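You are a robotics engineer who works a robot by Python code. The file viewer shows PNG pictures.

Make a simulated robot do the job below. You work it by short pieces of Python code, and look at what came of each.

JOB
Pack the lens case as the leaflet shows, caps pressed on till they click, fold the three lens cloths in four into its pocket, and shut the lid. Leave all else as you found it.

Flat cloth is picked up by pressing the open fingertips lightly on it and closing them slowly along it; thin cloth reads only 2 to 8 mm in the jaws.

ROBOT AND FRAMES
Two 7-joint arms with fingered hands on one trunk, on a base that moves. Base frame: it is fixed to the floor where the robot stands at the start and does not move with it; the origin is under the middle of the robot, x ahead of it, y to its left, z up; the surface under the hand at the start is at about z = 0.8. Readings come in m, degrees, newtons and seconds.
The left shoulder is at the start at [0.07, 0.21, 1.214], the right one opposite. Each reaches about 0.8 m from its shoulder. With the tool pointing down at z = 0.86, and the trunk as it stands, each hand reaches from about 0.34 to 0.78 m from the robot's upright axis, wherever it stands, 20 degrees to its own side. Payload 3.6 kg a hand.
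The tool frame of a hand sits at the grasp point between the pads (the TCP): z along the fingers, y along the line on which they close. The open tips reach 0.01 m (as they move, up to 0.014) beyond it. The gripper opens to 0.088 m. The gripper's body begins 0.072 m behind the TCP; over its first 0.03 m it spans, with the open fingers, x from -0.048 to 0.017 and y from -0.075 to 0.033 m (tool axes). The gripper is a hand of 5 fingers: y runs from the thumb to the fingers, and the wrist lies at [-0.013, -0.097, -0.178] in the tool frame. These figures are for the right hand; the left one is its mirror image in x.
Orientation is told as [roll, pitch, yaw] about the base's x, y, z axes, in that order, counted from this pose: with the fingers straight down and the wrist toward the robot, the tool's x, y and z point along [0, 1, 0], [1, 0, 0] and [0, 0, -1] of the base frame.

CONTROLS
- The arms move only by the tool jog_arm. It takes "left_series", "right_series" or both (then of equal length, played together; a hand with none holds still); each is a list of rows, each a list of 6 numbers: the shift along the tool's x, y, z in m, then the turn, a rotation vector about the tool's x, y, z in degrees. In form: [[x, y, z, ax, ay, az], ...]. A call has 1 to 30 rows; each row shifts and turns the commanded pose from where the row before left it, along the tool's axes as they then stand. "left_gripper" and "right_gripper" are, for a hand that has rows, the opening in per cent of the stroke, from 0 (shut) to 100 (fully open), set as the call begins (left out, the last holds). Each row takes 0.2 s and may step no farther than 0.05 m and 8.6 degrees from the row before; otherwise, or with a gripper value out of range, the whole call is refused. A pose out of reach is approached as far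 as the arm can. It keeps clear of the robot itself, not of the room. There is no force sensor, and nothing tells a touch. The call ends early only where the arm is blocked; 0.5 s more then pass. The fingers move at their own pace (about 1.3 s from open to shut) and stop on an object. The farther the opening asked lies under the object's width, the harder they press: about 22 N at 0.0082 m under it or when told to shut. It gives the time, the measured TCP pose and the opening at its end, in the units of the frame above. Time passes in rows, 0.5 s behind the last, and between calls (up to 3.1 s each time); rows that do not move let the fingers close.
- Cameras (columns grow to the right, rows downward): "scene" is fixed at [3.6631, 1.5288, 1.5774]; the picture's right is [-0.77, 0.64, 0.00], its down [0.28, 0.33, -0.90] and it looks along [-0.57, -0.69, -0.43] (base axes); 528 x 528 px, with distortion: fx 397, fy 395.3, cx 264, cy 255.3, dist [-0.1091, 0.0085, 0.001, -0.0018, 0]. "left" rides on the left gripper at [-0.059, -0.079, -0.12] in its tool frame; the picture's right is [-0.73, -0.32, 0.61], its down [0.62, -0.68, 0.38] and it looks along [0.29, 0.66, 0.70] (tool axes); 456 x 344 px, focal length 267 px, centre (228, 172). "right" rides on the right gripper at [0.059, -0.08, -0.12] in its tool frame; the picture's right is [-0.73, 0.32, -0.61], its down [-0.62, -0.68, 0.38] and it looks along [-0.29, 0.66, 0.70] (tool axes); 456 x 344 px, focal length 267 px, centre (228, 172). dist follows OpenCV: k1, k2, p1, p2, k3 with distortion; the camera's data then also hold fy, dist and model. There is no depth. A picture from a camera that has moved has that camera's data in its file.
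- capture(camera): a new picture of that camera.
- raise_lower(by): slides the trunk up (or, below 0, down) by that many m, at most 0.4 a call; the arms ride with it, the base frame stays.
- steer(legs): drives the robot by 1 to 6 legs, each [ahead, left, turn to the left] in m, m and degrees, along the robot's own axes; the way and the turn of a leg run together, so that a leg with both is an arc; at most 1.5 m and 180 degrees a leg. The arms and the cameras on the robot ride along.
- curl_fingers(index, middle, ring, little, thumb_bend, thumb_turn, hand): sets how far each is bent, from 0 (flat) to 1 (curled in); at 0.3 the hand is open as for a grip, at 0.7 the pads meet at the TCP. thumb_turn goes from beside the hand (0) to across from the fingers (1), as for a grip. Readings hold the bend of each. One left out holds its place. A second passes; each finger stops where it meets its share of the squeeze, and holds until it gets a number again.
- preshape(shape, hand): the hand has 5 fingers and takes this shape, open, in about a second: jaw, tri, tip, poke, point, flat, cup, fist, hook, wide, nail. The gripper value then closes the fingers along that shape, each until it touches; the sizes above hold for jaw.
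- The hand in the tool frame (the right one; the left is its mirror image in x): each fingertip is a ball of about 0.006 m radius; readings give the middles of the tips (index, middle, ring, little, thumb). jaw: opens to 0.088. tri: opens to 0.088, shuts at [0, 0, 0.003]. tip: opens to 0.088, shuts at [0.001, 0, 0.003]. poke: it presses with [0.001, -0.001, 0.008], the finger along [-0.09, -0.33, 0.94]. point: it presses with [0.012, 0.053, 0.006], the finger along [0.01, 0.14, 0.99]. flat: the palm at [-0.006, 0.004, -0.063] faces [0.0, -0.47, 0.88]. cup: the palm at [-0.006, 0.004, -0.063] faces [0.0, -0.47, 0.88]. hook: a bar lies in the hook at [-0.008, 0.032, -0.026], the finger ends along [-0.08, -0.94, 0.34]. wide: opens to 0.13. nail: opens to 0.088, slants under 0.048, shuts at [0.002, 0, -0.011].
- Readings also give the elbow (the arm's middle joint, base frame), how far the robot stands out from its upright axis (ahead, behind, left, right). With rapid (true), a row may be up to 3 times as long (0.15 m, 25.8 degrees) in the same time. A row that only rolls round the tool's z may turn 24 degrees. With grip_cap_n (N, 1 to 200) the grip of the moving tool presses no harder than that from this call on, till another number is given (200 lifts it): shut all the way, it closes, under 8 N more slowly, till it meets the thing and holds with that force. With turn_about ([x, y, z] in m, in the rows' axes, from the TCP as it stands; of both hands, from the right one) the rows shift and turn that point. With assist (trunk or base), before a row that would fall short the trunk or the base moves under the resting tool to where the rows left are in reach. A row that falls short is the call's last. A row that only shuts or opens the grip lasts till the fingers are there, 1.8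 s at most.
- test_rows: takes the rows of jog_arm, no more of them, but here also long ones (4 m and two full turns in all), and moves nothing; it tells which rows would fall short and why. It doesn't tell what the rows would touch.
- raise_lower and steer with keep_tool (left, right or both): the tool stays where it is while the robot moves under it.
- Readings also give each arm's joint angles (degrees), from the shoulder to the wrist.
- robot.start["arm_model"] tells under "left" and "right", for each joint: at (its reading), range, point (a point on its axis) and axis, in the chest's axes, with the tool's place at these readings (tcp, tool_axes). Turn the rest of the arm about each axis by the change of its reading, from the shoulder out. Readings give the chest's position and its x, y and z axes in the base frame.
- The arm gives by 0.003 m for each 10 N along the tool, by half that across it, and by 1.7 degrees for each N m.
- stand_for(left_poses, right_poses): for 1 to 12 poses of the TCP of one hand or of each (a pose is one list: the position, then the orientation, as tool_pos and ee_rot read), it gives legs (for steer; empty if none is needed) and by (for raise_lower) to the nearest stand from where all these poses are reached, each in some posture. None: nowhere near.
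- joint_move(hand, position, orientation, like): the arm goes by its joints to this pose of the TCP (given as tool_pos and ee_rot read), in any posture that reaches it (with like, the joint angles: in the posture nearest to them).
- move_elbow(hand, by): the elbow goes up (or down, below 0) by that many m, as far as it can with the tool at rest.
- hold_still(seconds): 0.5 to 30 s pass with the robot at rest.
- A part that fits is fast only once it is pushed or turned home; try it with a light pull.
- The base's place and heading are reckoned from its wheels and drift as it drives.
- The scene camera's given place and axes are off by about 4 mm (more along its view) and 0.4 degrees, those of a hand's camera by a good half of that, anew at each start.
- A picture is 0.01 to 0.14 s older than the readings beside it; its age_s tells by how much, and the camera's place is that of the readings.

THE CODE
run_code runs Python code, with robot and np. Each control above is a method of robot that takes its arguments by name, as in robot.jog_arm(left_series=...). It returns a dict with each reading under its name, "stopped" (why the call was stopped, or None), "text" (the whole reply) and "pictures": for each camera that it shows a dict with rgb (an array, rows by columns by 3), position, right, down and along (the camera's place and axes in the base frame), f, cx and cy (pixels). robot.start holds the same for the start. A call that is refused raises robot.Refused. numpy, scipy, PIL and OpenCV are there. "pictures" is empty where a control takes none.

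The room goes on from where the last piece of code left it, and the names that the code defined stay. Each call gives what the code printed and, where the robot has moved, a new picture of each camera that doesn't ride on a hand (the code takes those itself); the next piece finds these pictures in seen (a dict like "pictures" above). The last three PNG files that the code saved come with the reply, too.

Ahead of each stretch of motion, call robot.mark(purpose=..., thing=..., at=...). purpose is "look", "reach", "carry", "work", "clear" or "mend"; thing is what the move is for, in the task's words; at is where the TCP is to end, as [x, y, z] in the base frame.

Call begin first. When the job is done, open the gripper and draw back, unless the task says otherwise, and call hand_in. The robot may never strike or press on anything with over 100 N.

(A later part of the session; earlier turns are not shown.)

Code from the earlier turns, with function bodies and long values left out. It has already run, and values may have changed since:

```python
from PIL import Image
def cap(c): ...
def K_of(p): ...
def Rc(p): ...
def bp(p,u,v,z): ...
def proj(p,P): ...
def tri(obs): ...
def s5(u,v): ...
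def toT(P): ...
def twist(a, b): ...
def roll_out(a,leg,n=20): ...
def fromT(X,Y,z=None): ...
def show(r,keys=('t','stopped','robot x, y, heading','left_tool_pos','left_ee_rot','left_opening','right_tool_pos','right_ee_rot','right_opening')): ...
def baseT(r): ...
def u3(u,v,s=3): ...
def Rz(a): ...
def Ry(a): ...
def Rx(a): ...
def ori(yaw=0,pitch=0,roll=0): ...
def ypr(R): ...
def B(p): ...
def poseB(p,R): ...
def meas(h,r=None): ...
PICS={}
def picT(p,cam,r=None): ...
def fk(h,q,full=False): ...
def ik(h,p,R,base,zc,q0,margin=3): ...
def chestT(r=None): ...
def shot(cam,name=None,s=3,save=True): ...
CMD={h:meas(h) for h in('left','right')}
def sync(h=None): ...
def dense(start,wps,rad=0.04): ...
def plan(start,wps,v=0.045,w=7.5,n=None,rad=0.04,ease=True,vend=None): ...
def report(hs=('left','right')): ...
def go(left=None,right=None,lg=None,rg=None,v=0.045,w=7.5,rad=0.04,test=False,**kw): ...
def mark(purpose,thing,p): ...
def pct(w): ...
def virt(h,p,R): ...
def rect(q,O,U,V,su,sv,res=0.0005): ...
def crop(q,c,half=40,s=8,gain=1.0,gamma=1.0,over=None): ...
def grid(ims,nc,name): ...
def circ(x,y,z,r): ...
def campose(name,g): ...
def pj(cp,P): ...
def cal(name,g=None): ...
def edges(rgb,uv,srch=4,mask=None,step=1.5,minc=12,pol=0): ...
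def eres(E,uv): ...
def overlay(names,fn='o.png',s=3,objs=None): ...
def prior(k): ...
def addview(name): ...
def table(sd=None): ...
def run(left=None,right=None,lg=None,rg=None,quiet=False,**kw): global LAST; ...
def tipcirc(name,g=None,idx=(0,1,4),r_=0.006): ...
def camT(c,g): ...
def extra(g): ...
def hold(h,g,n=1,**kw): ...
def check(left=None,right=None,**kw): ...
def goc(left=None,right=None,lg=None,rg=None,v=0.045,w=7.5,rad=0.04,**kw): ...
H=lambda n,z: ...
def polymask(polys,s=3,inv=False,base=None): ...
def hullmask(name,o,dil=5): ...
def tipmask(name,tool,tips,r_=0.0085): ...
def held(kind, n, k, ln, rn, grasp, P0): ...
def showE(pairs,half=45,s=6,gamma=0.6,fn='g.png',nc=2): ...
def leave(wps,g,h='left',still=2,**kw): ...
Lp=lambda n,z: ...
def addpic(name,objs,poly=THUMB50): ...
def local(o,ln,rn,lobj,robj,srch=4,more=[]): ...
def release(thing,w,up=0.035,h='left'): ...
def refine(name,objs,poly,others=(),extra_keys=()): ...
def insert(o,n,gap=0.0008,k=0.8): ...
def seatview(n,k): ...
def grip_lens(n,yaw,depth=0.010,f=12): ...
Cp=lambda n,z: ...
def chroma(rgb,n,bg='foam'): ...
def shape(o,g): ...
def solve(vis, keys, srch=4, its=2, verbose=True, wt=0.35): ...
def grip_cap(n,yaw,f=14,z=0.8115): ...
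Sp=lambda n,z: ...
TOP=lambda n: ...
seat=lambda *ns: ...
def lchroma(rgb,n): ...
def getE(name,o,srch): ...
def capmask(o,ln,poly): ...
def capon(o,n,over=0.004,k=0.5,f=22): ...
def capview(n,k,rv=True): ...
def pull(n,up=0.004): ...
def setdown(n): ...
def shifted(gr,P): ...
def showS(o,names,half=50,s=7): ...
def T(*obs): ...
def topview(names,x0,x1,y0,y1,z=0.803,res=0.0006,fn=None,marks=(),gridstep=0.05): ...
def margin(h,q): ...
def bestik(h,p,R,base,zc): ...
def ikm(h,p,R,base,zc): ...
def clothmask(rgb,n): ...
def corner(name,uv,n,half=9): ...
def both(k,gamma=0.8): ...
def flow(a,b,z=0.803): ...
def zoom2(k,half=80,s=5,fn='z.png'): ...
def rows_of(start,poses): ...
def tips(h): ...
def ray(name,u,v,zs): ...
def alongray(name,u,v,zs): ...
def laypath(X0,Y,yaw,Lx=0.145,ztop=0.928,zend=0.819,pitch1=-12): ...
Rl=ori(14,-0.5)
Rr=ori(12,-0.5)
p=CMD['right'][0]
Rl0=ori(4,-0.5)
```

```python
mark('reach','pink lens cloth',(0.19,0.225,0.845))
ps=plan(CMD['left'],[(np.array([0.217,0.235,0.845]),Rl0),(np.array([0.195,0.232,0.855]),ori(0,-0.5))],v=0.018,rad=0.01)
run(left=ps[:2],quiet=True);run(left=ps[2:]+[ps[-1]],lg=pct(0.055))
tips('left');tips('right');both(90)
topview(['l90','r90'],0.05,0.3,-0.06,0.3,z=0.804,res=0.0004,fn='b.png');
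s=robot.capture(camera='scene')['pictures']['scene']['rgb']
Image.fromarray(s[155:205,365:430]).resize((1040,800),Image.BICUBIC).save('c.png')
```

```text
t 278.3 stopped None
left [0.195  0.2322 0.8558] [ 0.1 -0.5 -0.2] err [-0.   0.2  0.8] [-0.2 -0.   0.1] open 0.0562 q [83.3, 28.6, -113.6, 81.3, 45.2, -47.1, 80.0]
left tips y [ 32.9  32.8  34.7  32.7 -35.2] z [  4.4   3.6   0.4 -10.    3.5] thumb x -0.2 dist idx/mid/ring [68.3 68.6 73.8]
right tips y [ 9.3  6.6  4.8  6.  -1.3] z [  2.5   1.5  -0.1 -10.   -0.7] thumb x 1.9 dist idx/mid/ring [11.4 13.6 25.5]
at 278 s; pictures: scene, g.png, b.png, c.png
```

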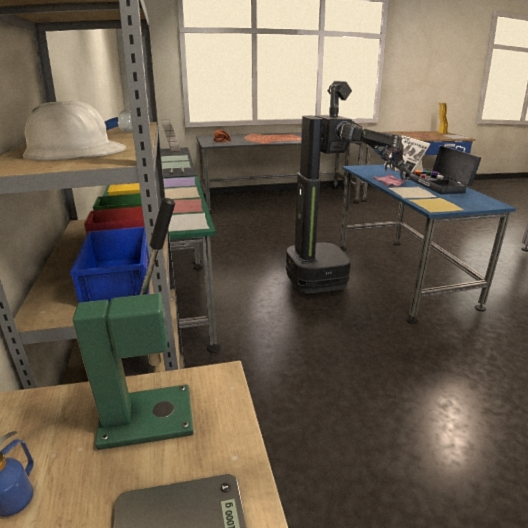

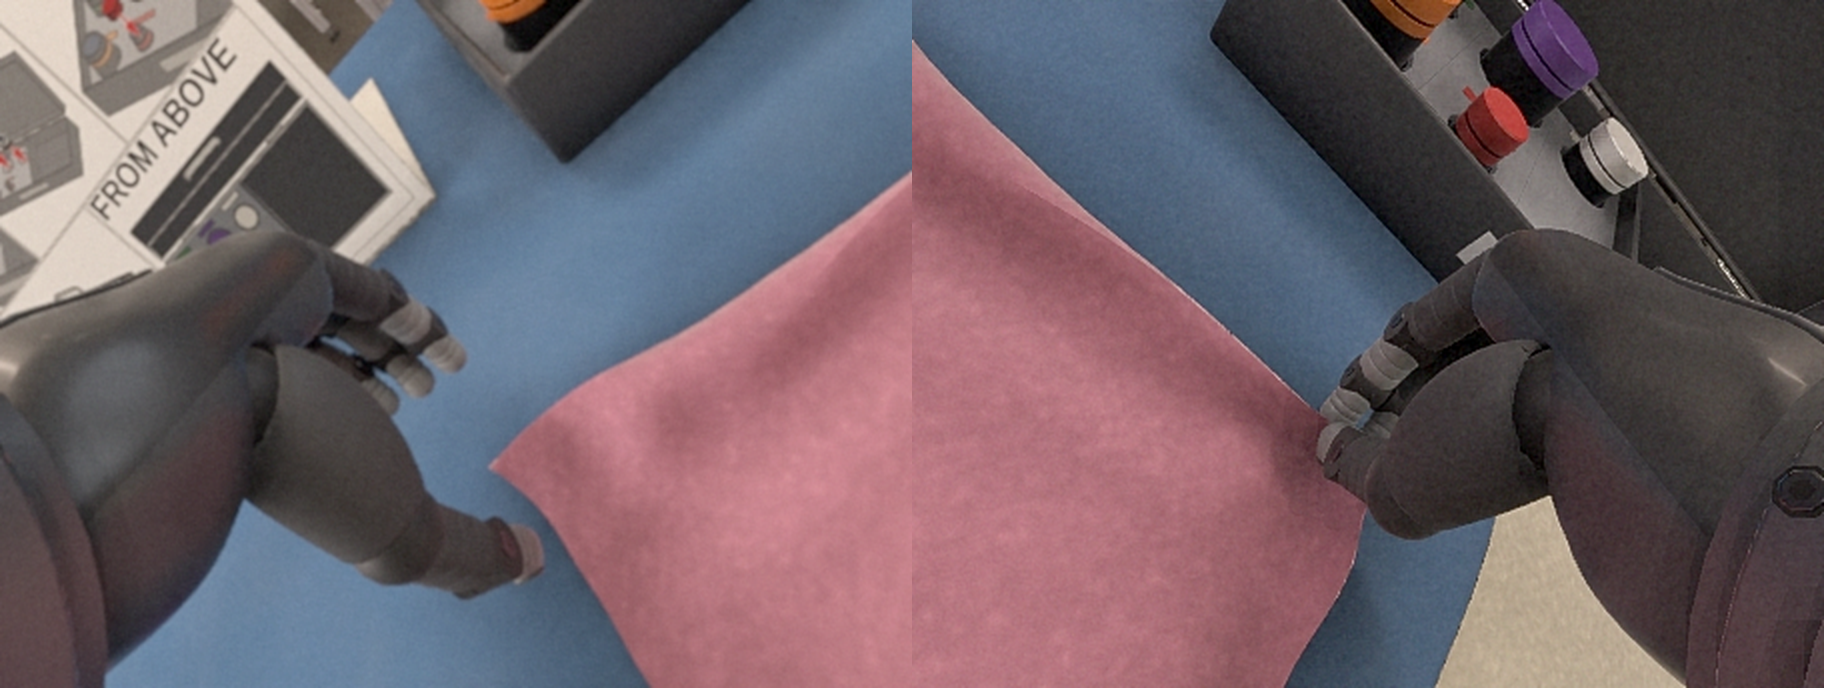

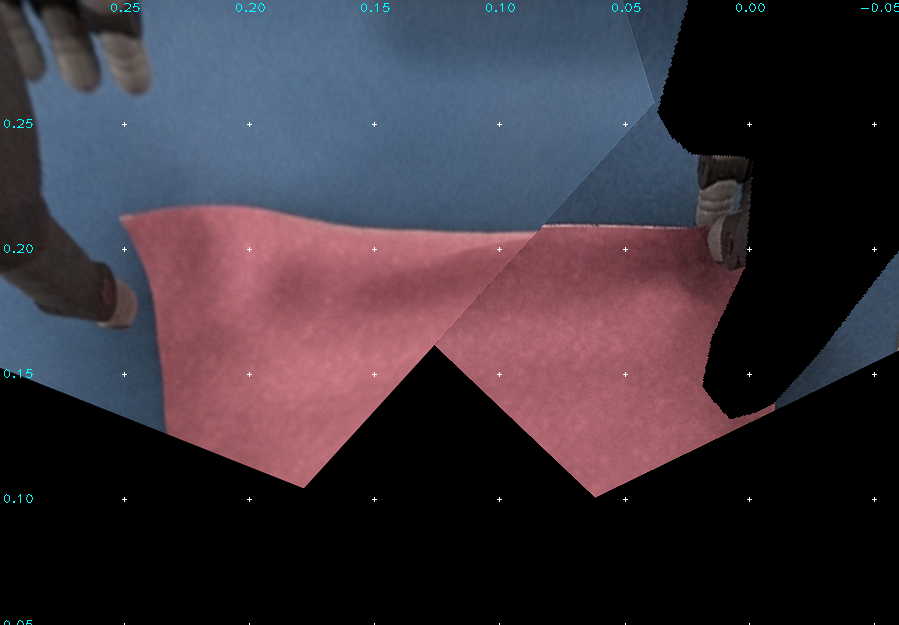

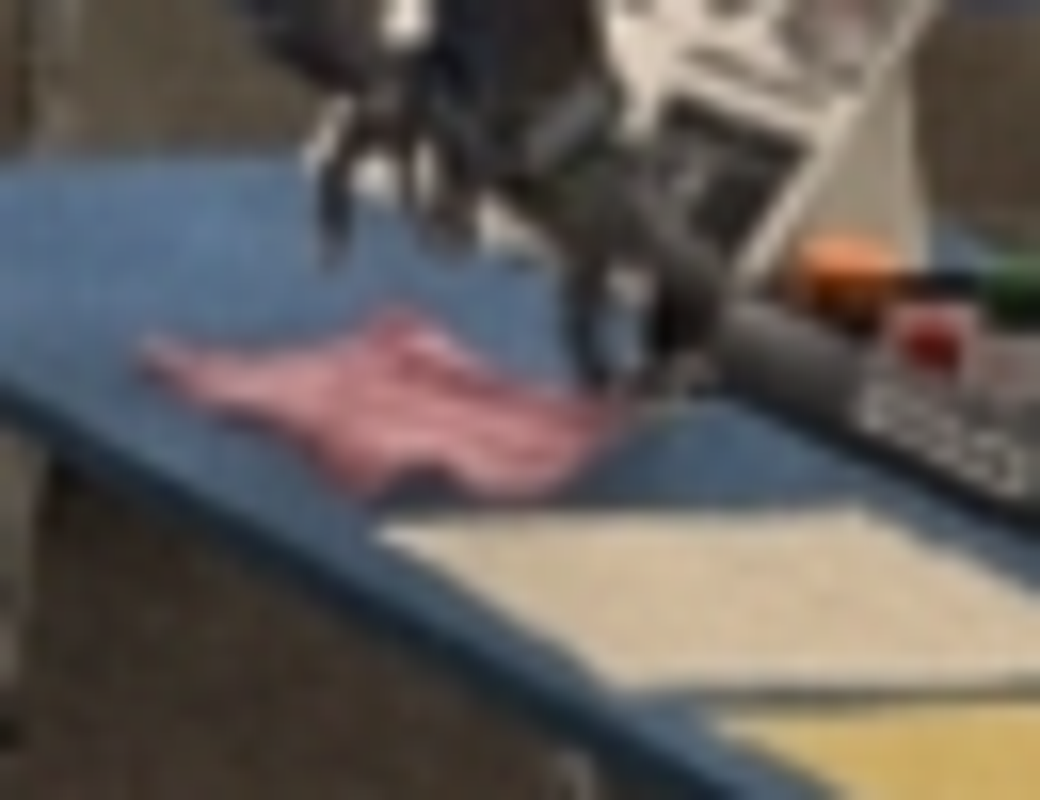

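```python
print(T(('l89',428*1.5,514*1.5),('l90',490*1.5,466*1.5)))
print(alongray('l90',*u3(490,466,2),(0.81,0.82,0.83,0.84)))
print(alongray('l90',*u3(585,383,2),(0.81,0.82,0.83,0.84)))
print(alongray('l90',*u3(700,325,2),(0.81,0.82,0.83,0.84)))
S=shot('scene','s90',save=False)
for P in ([0.197,0.243,0.825],[0.205,0.247,0.815],[0.19,0.238,0.835],[0.195,0.232,0.856]):
    uv=proj(S,np.array(P));print(P,np.round((np.array(uv).ravel()-[365,155]+0.5)*16))
grid([crop(PICS['l90'],(290,220),70,7,gamma=1.3,gain=1.25)],1,'c.png')
```

```text
(array([0.1865, 0.2322, 0.8419]), np.float64(6.0))
[[0.209, 0.249, 0.81], [0.203, 0.244, 0.82], [0.198, 0.239, 0.83], [0.192, 0.235, 0.84]]
[[0.213, 0.201, 0.81], [0.207, 0.199, 0.82], [0.201, 0.197, 0.83], [0.195, 0.195, 0.84]]
[[0.205, 0.159, 0.81], [0.199, 0.16, 0.82], [0.193, 0.16, 0.83], [0.188, 0.161, 0.84]]
[0.197, 0.243, 0.825] [341. 300.]
[0.205, 0.247, 0.815] [349. 317.]
[0.19, 0.238, 0.835] [336. 283.]
[0.195, 0.232, 0.856] [356. 244.]
at 278 s; pictures: c.png
```

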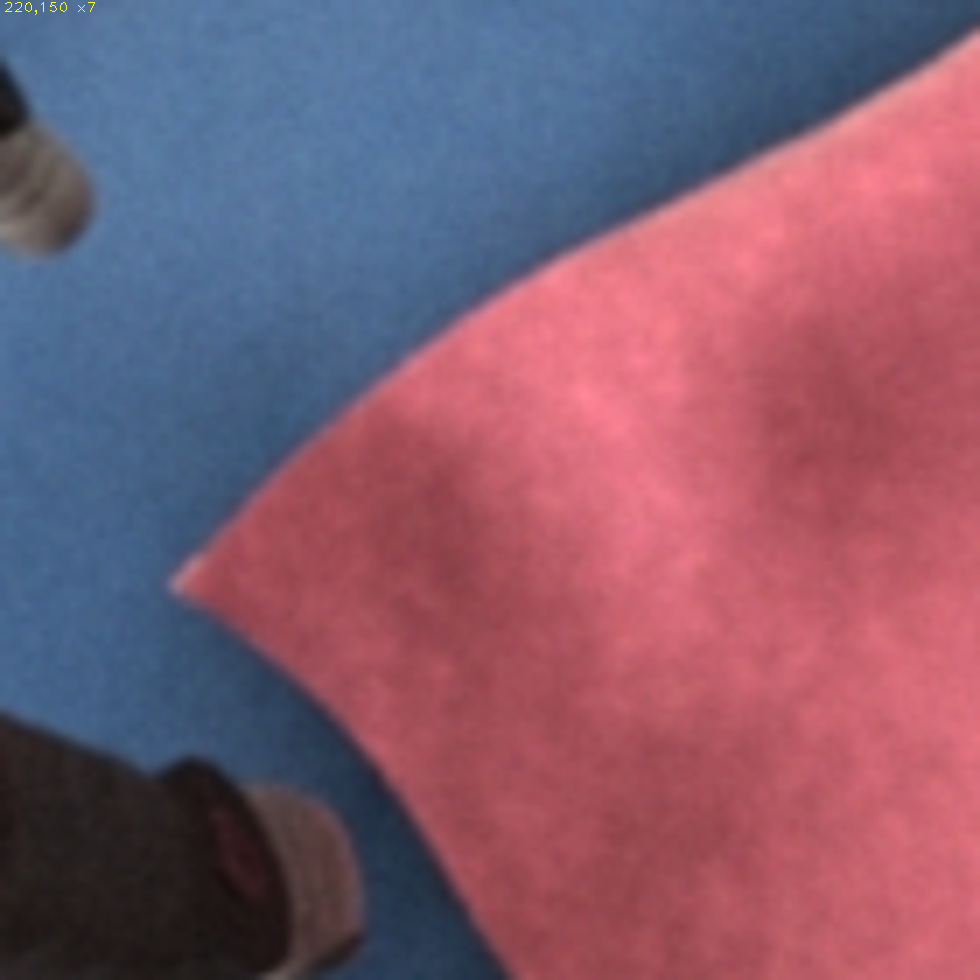

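```python
Rl=ori(0,-0.5);pl=np.array([0.194,0.217,0.8092])
mark('reach','pink lens cloth',pl)
goc(left=[(pl+[0,0.002,0.025],Rl),(pl,Rl)],v=0.016,rad=0.01)
tips('left');shot('left','l91a',save=False)
mark('work','pink lens cloth',pl)
run(left=[(pl,Rl)]*6+[(pl+[0,0,0.001*i],Rl) for i in (1,2,2)],lg=0,grip_cap_n=14)
tips('left');tips('right');shot('left','l91b',save=False)
grid([crop(PICS[n],(260,220),100,4,gamma=1.1,gain=1.15) for n in ('l91a','l91b')],2,'c.png')
```

```text
t 279.6 stopped None
left [0.194  0.2174 0.8103] [ 0.1 -0.5 -0.2] err [0.  0.4 1.1] [-0.2 -0.   0.1] open 0.0567 q [77.8, 23.8, -114.4, 74.2, 41.3, -44.1, 83.2]
left tips y [ 32.9  32.8  34.7  34.3 -35.2] z [ 4.4  3.6  0.4 -9.8  3.5] thumb x -0.2 dist idx/mid/ring [68.3 68.6 73.8]
t 282.9 stopped None
left [0.1942 0.217  0.8116] [ 0.1 -0.5 -0.2] err [0.2 0.  0.4] [-0.2 -0.   0.1] open 0.0 q [77.9, 23.8, -114.3, 74.3, 41.4, -44.2, 83.0]
left tips y [ 2.3 -1.8 -0.8 35.1 -8.7] z [ 3.1  3.2  0.1 -9.9  2.4] thumb x -1.0 dist idx/mid/ring [11.1 12.2 25. ]
right tips y [ 9.3  6.6  4.8  6.  -1.3] z [  2.5   1.5  -0.1 -10.   -0.7] thumb x 1.9 dist idx/mid/ring [11.4 13.6 25.5]
at 283 s; pictures: scene, c.png
```

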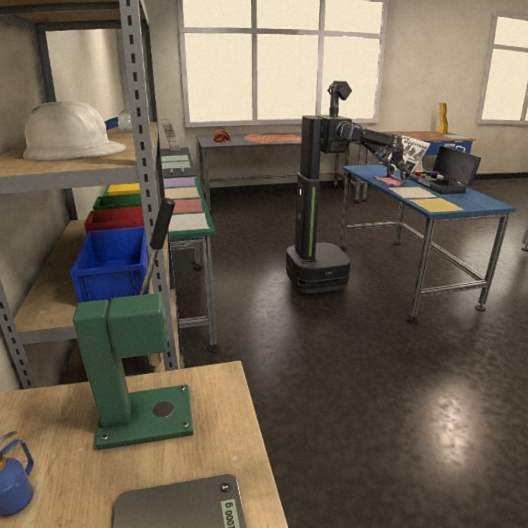

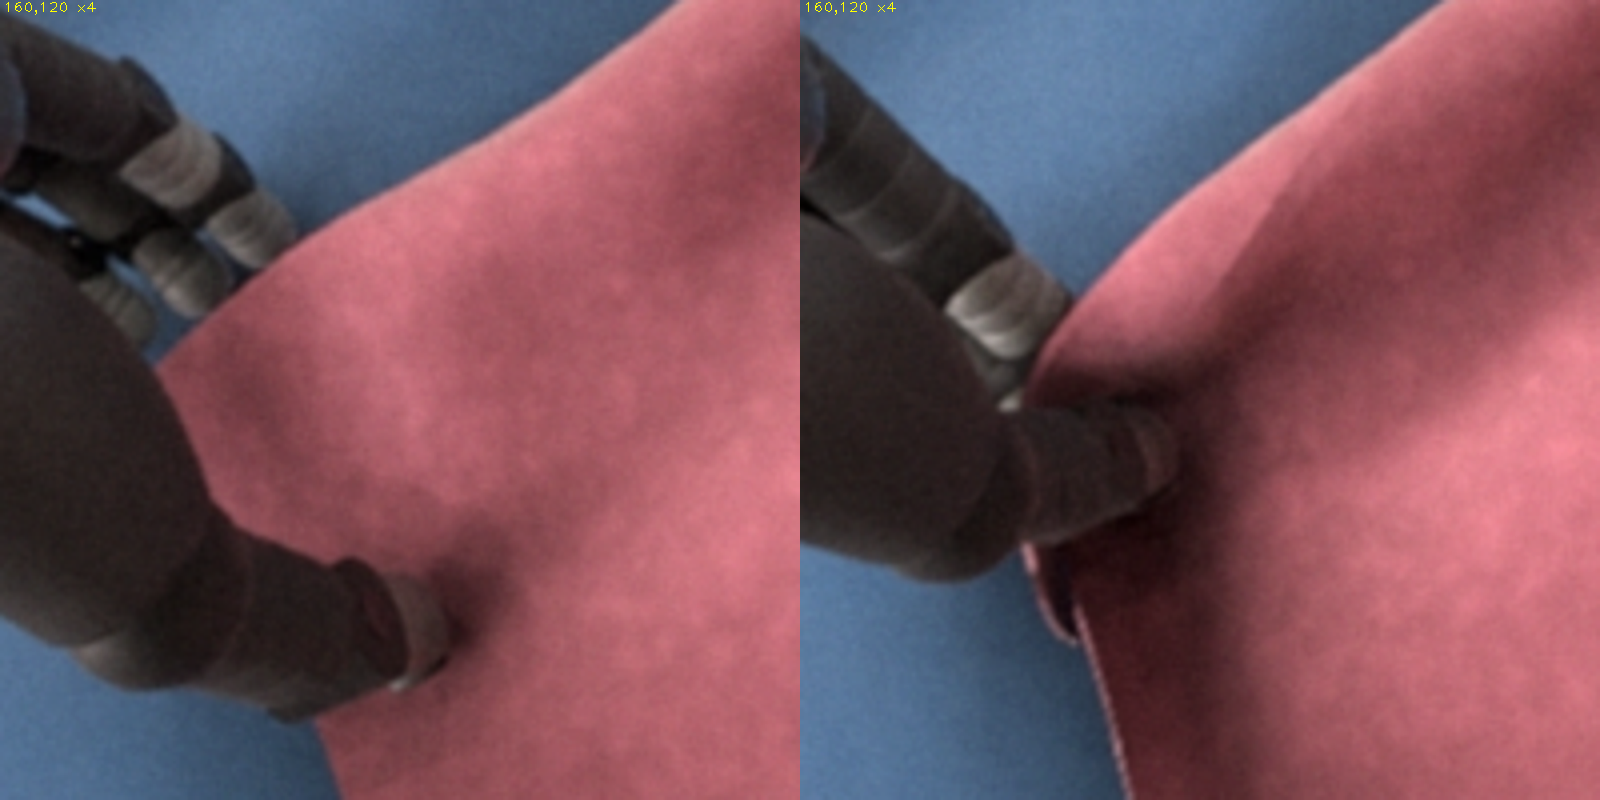

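```python
mark('work','pink lens cloth',(0.25,0.12,1.03))
Rl=ori(0,-0.5);Rr=ori(2,-0.5)
goc(left=[(np.array([0.194,0.217,0.84]),Rl),(np.array([0.20,0.217,0.95]),Rl),(np.array([0.245,0.217,1.03]),Rl)],
    right=[(np.array([0.192,0.02,0.84]),Rr),(np.array([0.20,0.022,0.95]),Rr),(np.array([0.245,0.022,1.03]),Rr)],v=0.028)
tips('left');tips('right');both(92)
s=robot.capture(camera='scene')['pictures']['scene']['rgb']
Image.fromarray(s[130:205,365:440]).resize((1050,1050),Image.BICUBIC).save('c.png')
```

```text
t 285.7 stopped None
left [0.2446 0.2171 1.0313] [ 0.1 -0.4 -0.3] err [-0.4  0.1  1.3] [-0.3  0.1  0.1] open 0.0 q [99.8, 25.7, -106.9, 75.3, 69.8, -57.0, 59.6]
right [0.245  0.0222 1.0307] [ 2.1 -0.5  0.1] err [-0.   0.2  0.7] [0.1 0.  0.1] open 0.0075 q [99.2, 21.9, -106.2, 73.4, 69.7, -57.2, 59.5]
left tips y [ 2.1 -3.3 -0.8 35.1 -8.7] z [ 2.9  3.7  0.1 -9.9  2.4] thumb x -1.0 dist idx/mid/ring [10.8 12.9 25. ]
right tips y [ 9.3  6.6  4.8  6.  -1.5] z [  2.5   1.5  -0.1 -10.   -1.1] thumb x 1.0 dist idx/mid/ring [11.9 13.1 24.7]
at 287 s; pictures: scene, g.png, c.png
```

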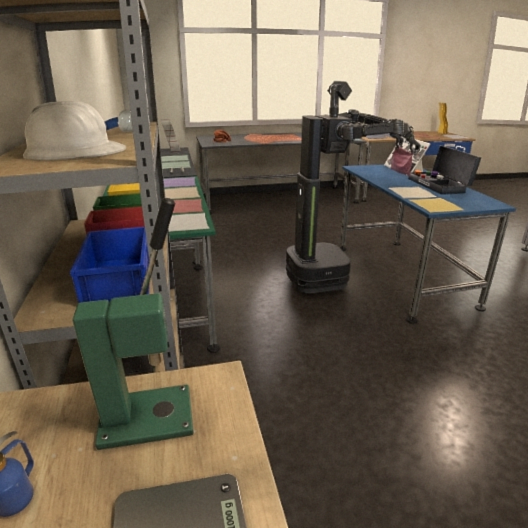

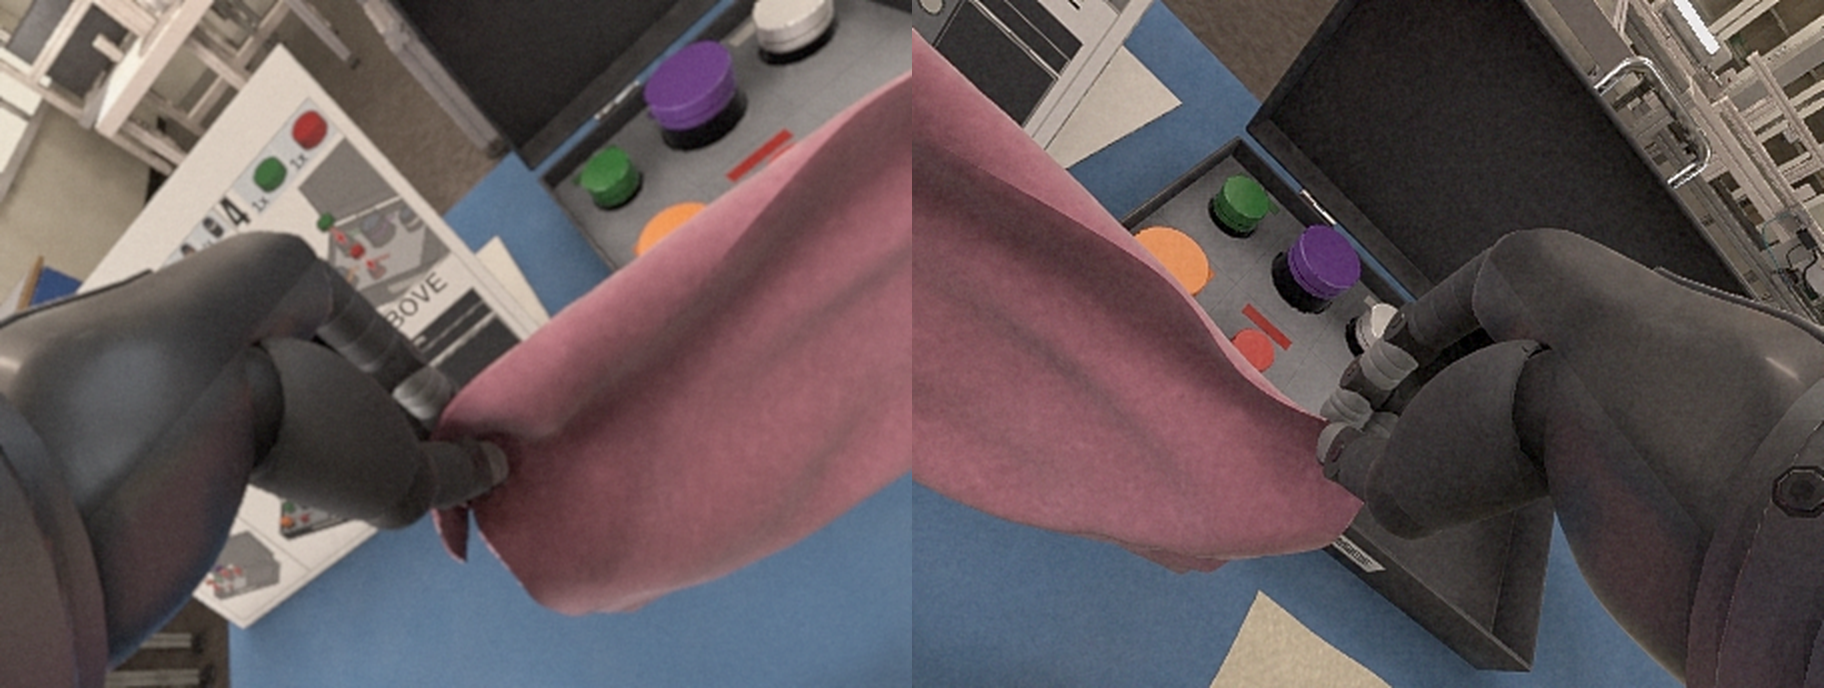

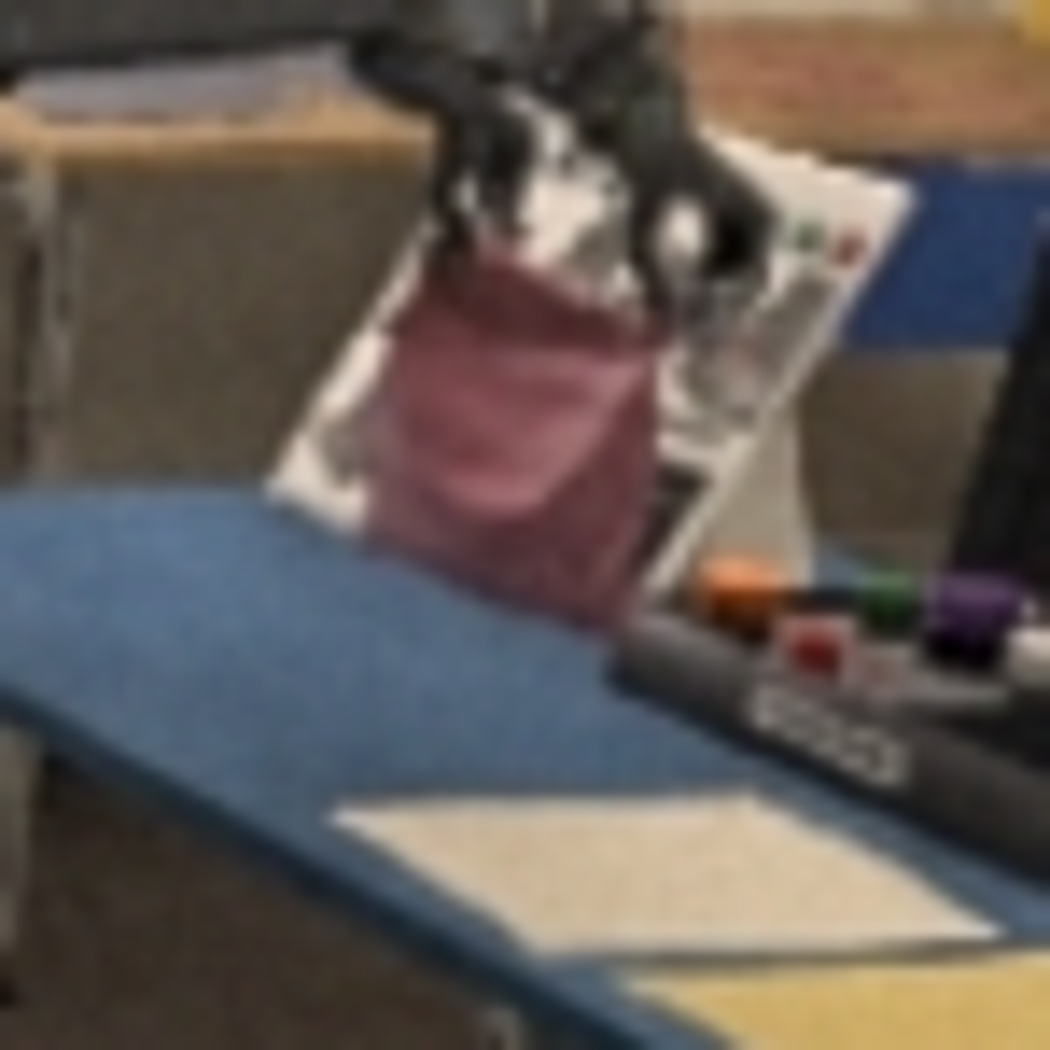

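```python
print(alongray('l92',*u3(640,607,2),(0.82,0.83,0.84,0.85)))
print(alongray('r92',*u3(1195-912,572,2),(0.82,0.83,0.84,0.85)))
S=shot('scene','s92',save=False)
for P in ([0.245,0.217,1.03],[0.245,0.022,1.03],[0.24,0.24,0.83],[0.24,0.0,0.83]):
    uv=proj(S,np.array(P));print(P,np.round((np.array(uv).ravel()-[365,130]+0.5)*14))
```

```text
[[0.226, 0.26, 0.82], [0.224, 0.257, 0.83], [0.222, 0.253, 0.84], [0.22, 0.25, 0.85]]
[[0.25, -0.019, 0.82], [0.247, -0.016, 0.83], [0.245, -0.014, 0.84], [0.242, -0.011, 0.85]]
[0.245, 0.217, 1.03] [441. 259.]
[0.245, 0.022, 1.03] [632. 329.]
[0.24, 0.24, 0.83] [369. 602.]
[0.24, 0.0, 0.83] [595. 710.]
at 290 s; pictures: none, as the robot has not moved
```

```python
mark('work','pink lens cloth',(0.055,0.12,0.862))
pts=[(0.272,1.015),(0.255,0.995),(0.195,0.96),(0.125,0.915),(0.055,0.862)]
goc(left=[(np.array([x,0.219,z]),Rl) for x,z in pts],right=[(np.array([x,0.021,z]),Rr) for x,z in pts],v=0.022,rad=0.02)
tips('left');tips('right');both(93)
topview(['r93','l93'],0.0,0.32,-0.08,0.32,z=0.803,res=0.0004,fn='b.png');
s=robot.capture(camera='scene')['pictures']['scene']['rgb']
Image.fromarray(s[150:205,365:440]).resize((1050,770),Image.BICUBIC).save('c.png')
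```

```text
t 293.7 stopped None
left [0.0551 0.2195 0.863 ] [ 0.1 -0.5 -0.2] err [0.1 0.5 1. ] [-0.2 -0.   0.1] open 0.0 q [84.8, 38.3, -118.2, 115.8, 29.3, -65.4, 101.5]
right [0.0546 0.0207 0.8626] [ 2.1 -0.6  0.1] err [-0.4 -0.3  0.6] [ 0.1 -0.1  0.1] open 0.0075 q [84.6, 33.0, -117.9, 114.0, 30.3, -66.5, 102.3]
left tips y [ 2.1 -3.3 -0.8 35.1 -8.7] z [ 2.9  3.7  0.1 -9.9  2.4] thumb x -1.0 dist idx/mid/ring [10.8 12.9 25. ]
right tips y [ 9.3  6.6  4.8  6.  -1.5] z [  2.5   1.5  -0.1 -10.   -1.1] thumb x 1.0 dist idx/mid/ring [11.9 13.1 24.7]
at 295 s; pictures: scene, g.png, b.png, c.png
```

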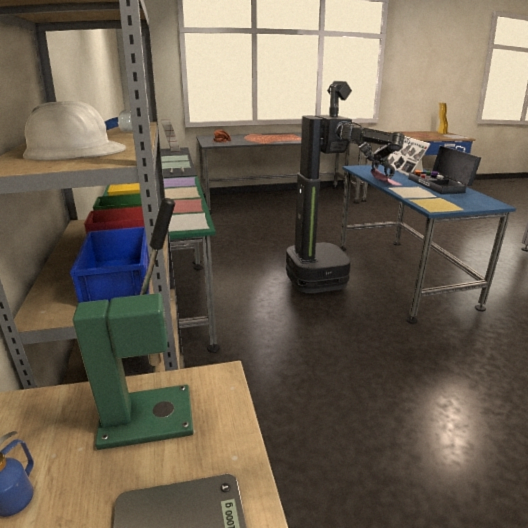

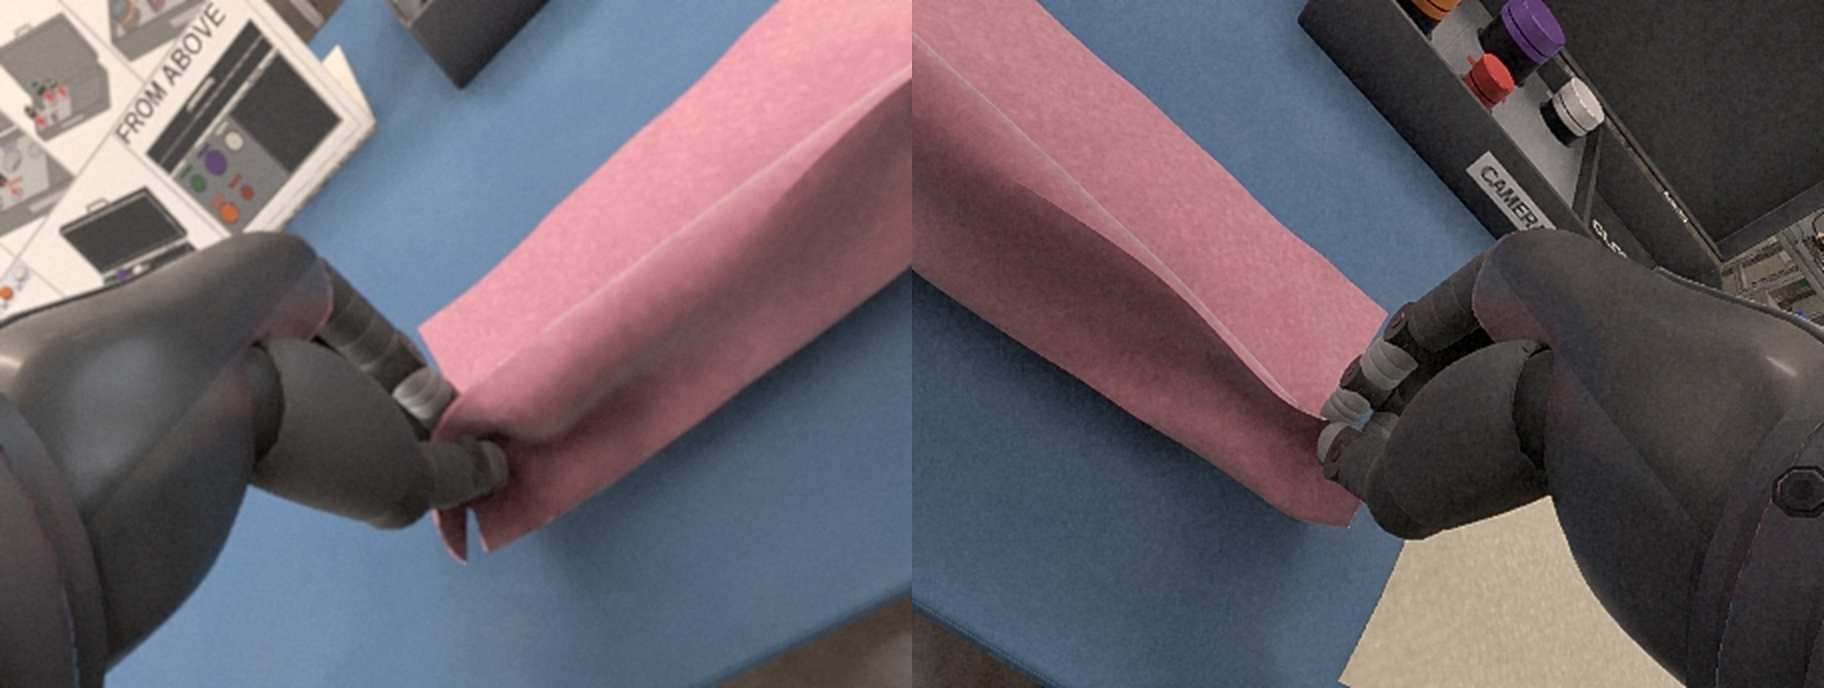

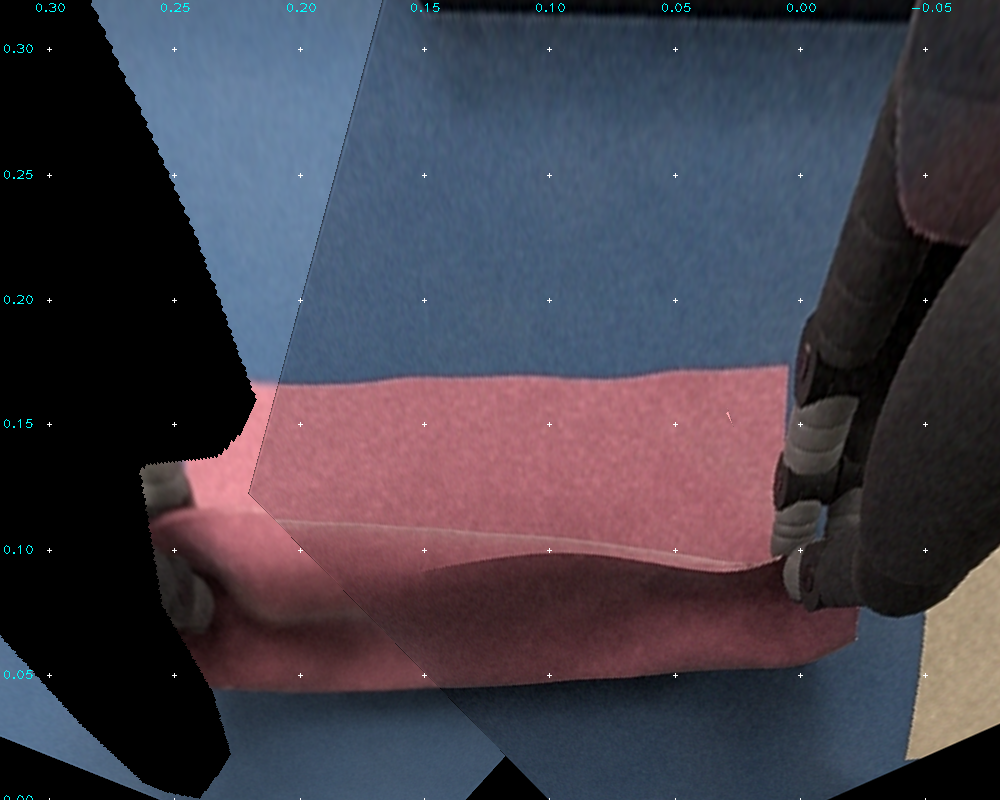

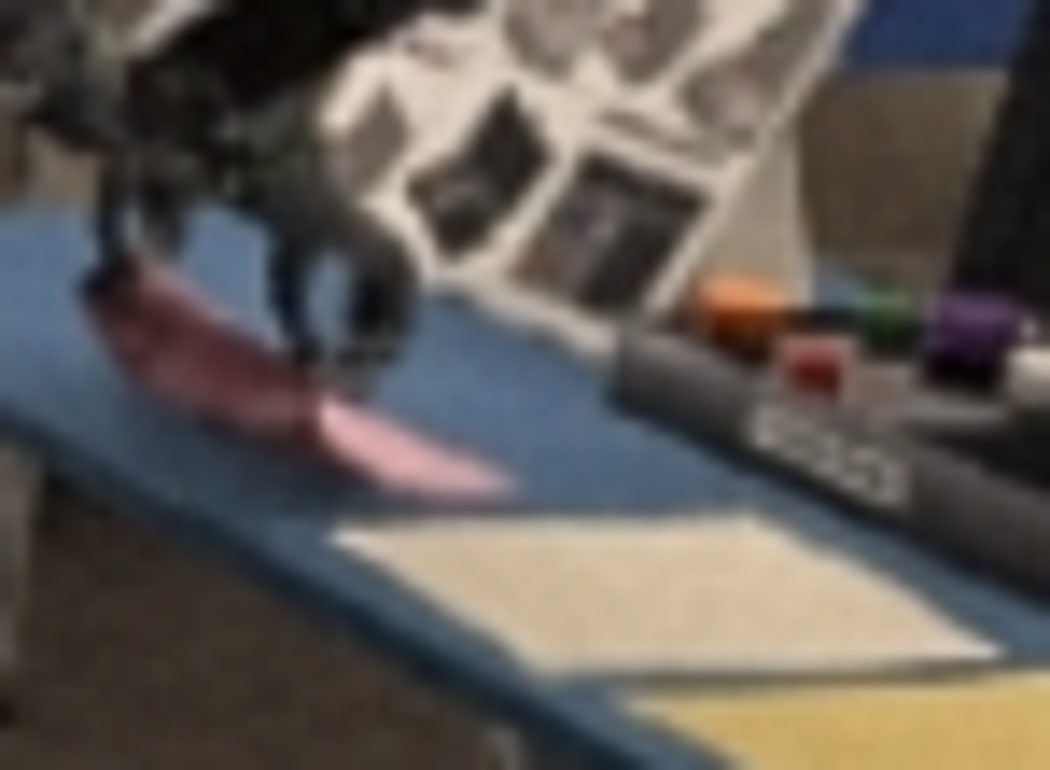

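```python
mark('work','pink lens cloth',(0.11,0.12,0.816))
wl=[(np.array([0.085,0.223,0.858]),ori(0,-8)),(np.array([0.112,0.226,0.842]),ori(0,-14)),(np.array([0.108,0.226,0.826]),ori(0,-12)),(np.array([0.094,0.226,0.816]),ori(0,-6))]
wr=[(np.array([0.100,0.025,0.862]),ori(2,-8)),(np.array([0.135,0.027,0.850]),ori(2,-14)),(np.array([0.132,0.027,0.830]),ori(2,-12)),(np.array([0.118,0.027,0.816]),ori(2,-6))]
goc(left=wl,right=wr,v=0.014,rad=0.012)
tips('left');tips('right');both(94)
topview(['r94','l94'],0.0,0.25,-0.08,0.32,z=0.804,res=0.0004,fn='b.png');
```

```text
t 297.9 stopped None
left [0.0941 0.2264 0.817 ] [ 0.1 -6.3 -0.1] err [0.1 0.4 1. ] [-0.1  -0.3   0.09] open 0.0 q [77.8, 35.3, -118.9, 104.2, 17.7, -59.6, 105.0]
right [0.1175 0.0271 0.8165] [ 2.  -6.1 -0. ] err [-0.5  0.1  0.5] [ 0.  -0.1 -0. ] open 0.0075 q [77.9, 27.0, -117.6, 96.3, 22.1, -58.1, 102.8]
left tips y [ 2.1 -3.3 -0.8 35.1 -7.5] z [ 2.9  3.7  0.1 -9.9  2.6] thumb x -1.9 dist idx/mid/ring [ 9.6 13.2 25.5]
right tips y [ 9.3  6.6  4.8  6.  -1.5] z [  2.5   1.5  -0.1 -10.   -1.1] thumb x 1.0 dist idx/mid/ring [11.9 13.1 24.7]
at 298 s; pictures: scene, g.png, b.png
```

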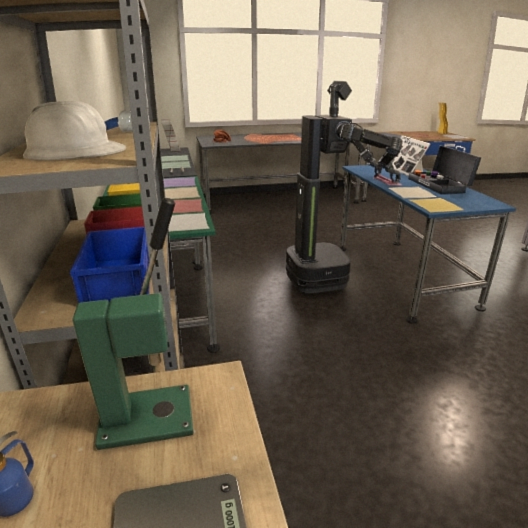

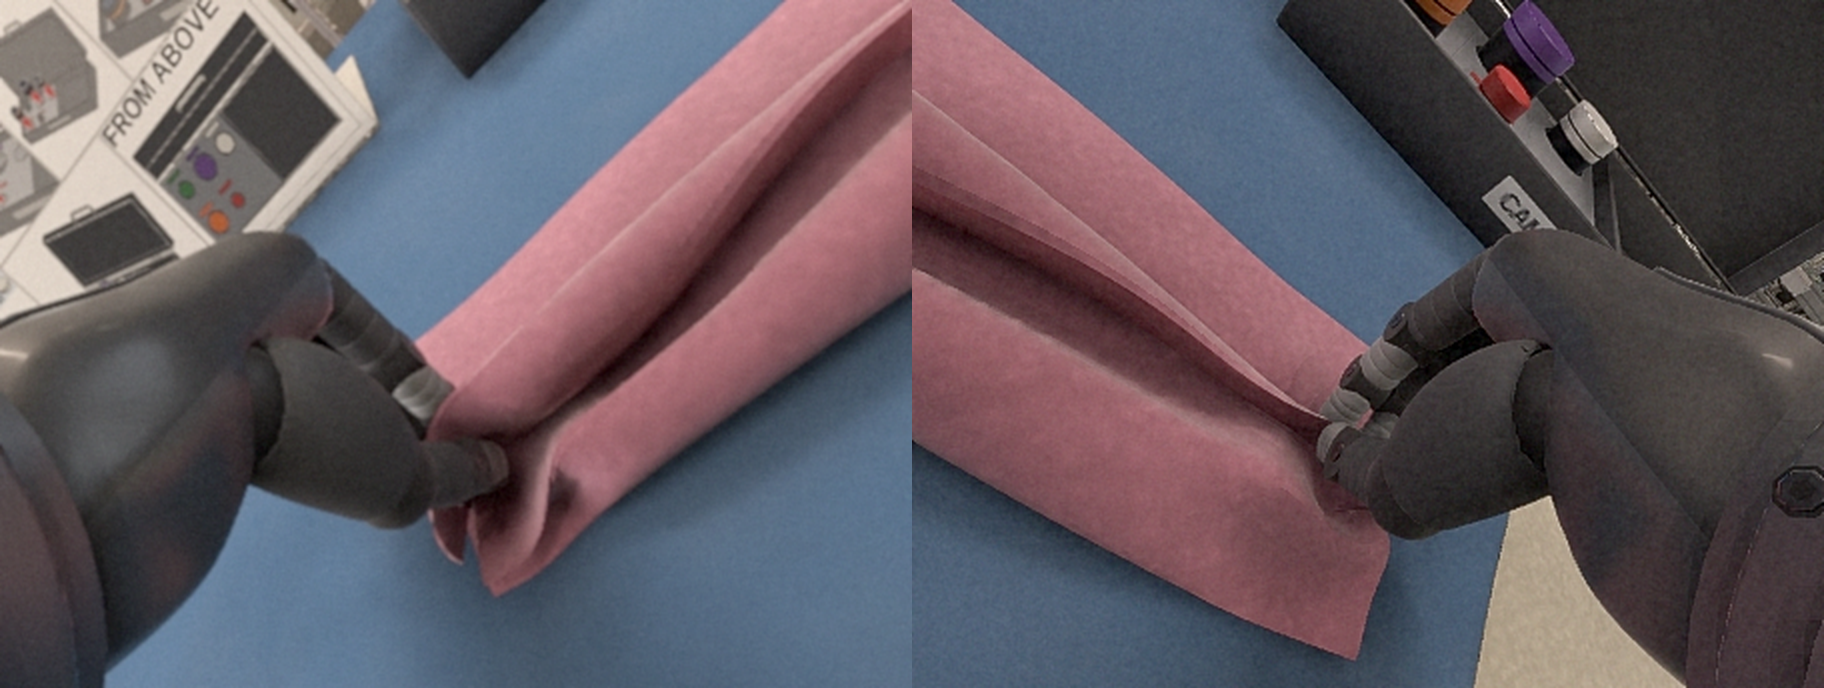

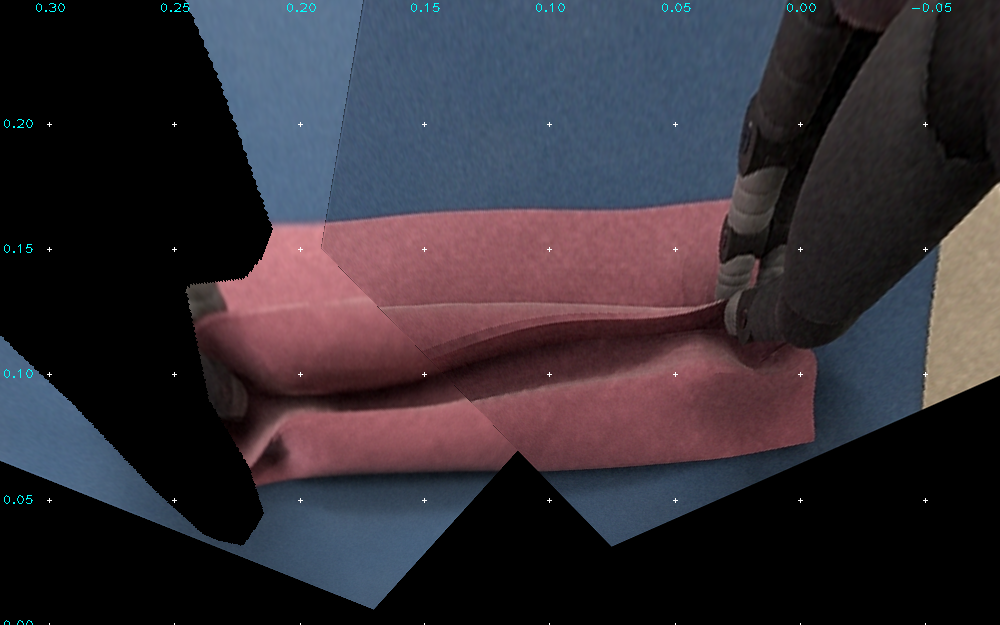

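```python
mark('clear','pink lens cloth',(0.17,0.12,0.88))
psl=[CMD['left']]*3+plan(CMD['left'],[(np.array([0.097,0.228,0.865]),ori(0,-3)),(np.array([0.175,0.235,0.885]),ori(0,3))],v=0.025,rad=0.02)
psr=[CMD['right']]*3+plan(CMD['right'],[(np.array([0.12,0.025,0.86]),ori(2,-3)),(np.array([0.185,0.015,0.885]),ori(2,3))],v=0.025,rad=0.02,n=len(psl)-3)
run(left=psl,right=psr,lg=pct(0.035),rg=pct(0.035),grip_cap_n=200)
tips('left');tips('right');both(95)
topview(['r95','l95'],0.0,0.25,-0.08,0.32,z=0.804,res=0.0004,fn='b.png');
```

```text
t 301.3 stopped None
left [0.1753 0.2349 0.8866] [-0.   2.9 -0.4] err [ 0.3 -0.1  1.6] [-0.4  -0.1   0.02] open 0.0357 q [90.4, 30.8, -117.2, 87.9, 53.2, -49.1, 78.7]
right [0.1849 0.015  0.8862] [2.1 2.8 0.1] err [-0.1 -0.   1.2] [ 0.11 -0.2   0.09] open 0.036 q [88.6, 24.6, -114.8, 82.9, 54.5, -50.3, 76.9]
left tips y [ 23.9  22.8  24.3  26.3 -24.3] z [  2.4   3.6   0.1 -10.6   1.6] thumb x -0.2 dist idx/mid/ring [48.4 47.9 53.6]
right tips y [ 23.1  22.6  24.3  25.8 -25.1] z [  2.7   2.3  -0.3 -10.4   2.3] thumb x 0.4 dist idx/mid/ring [48.4 48.6 54.4]
at 301 s; pictures: scene, g.png, b.png
```

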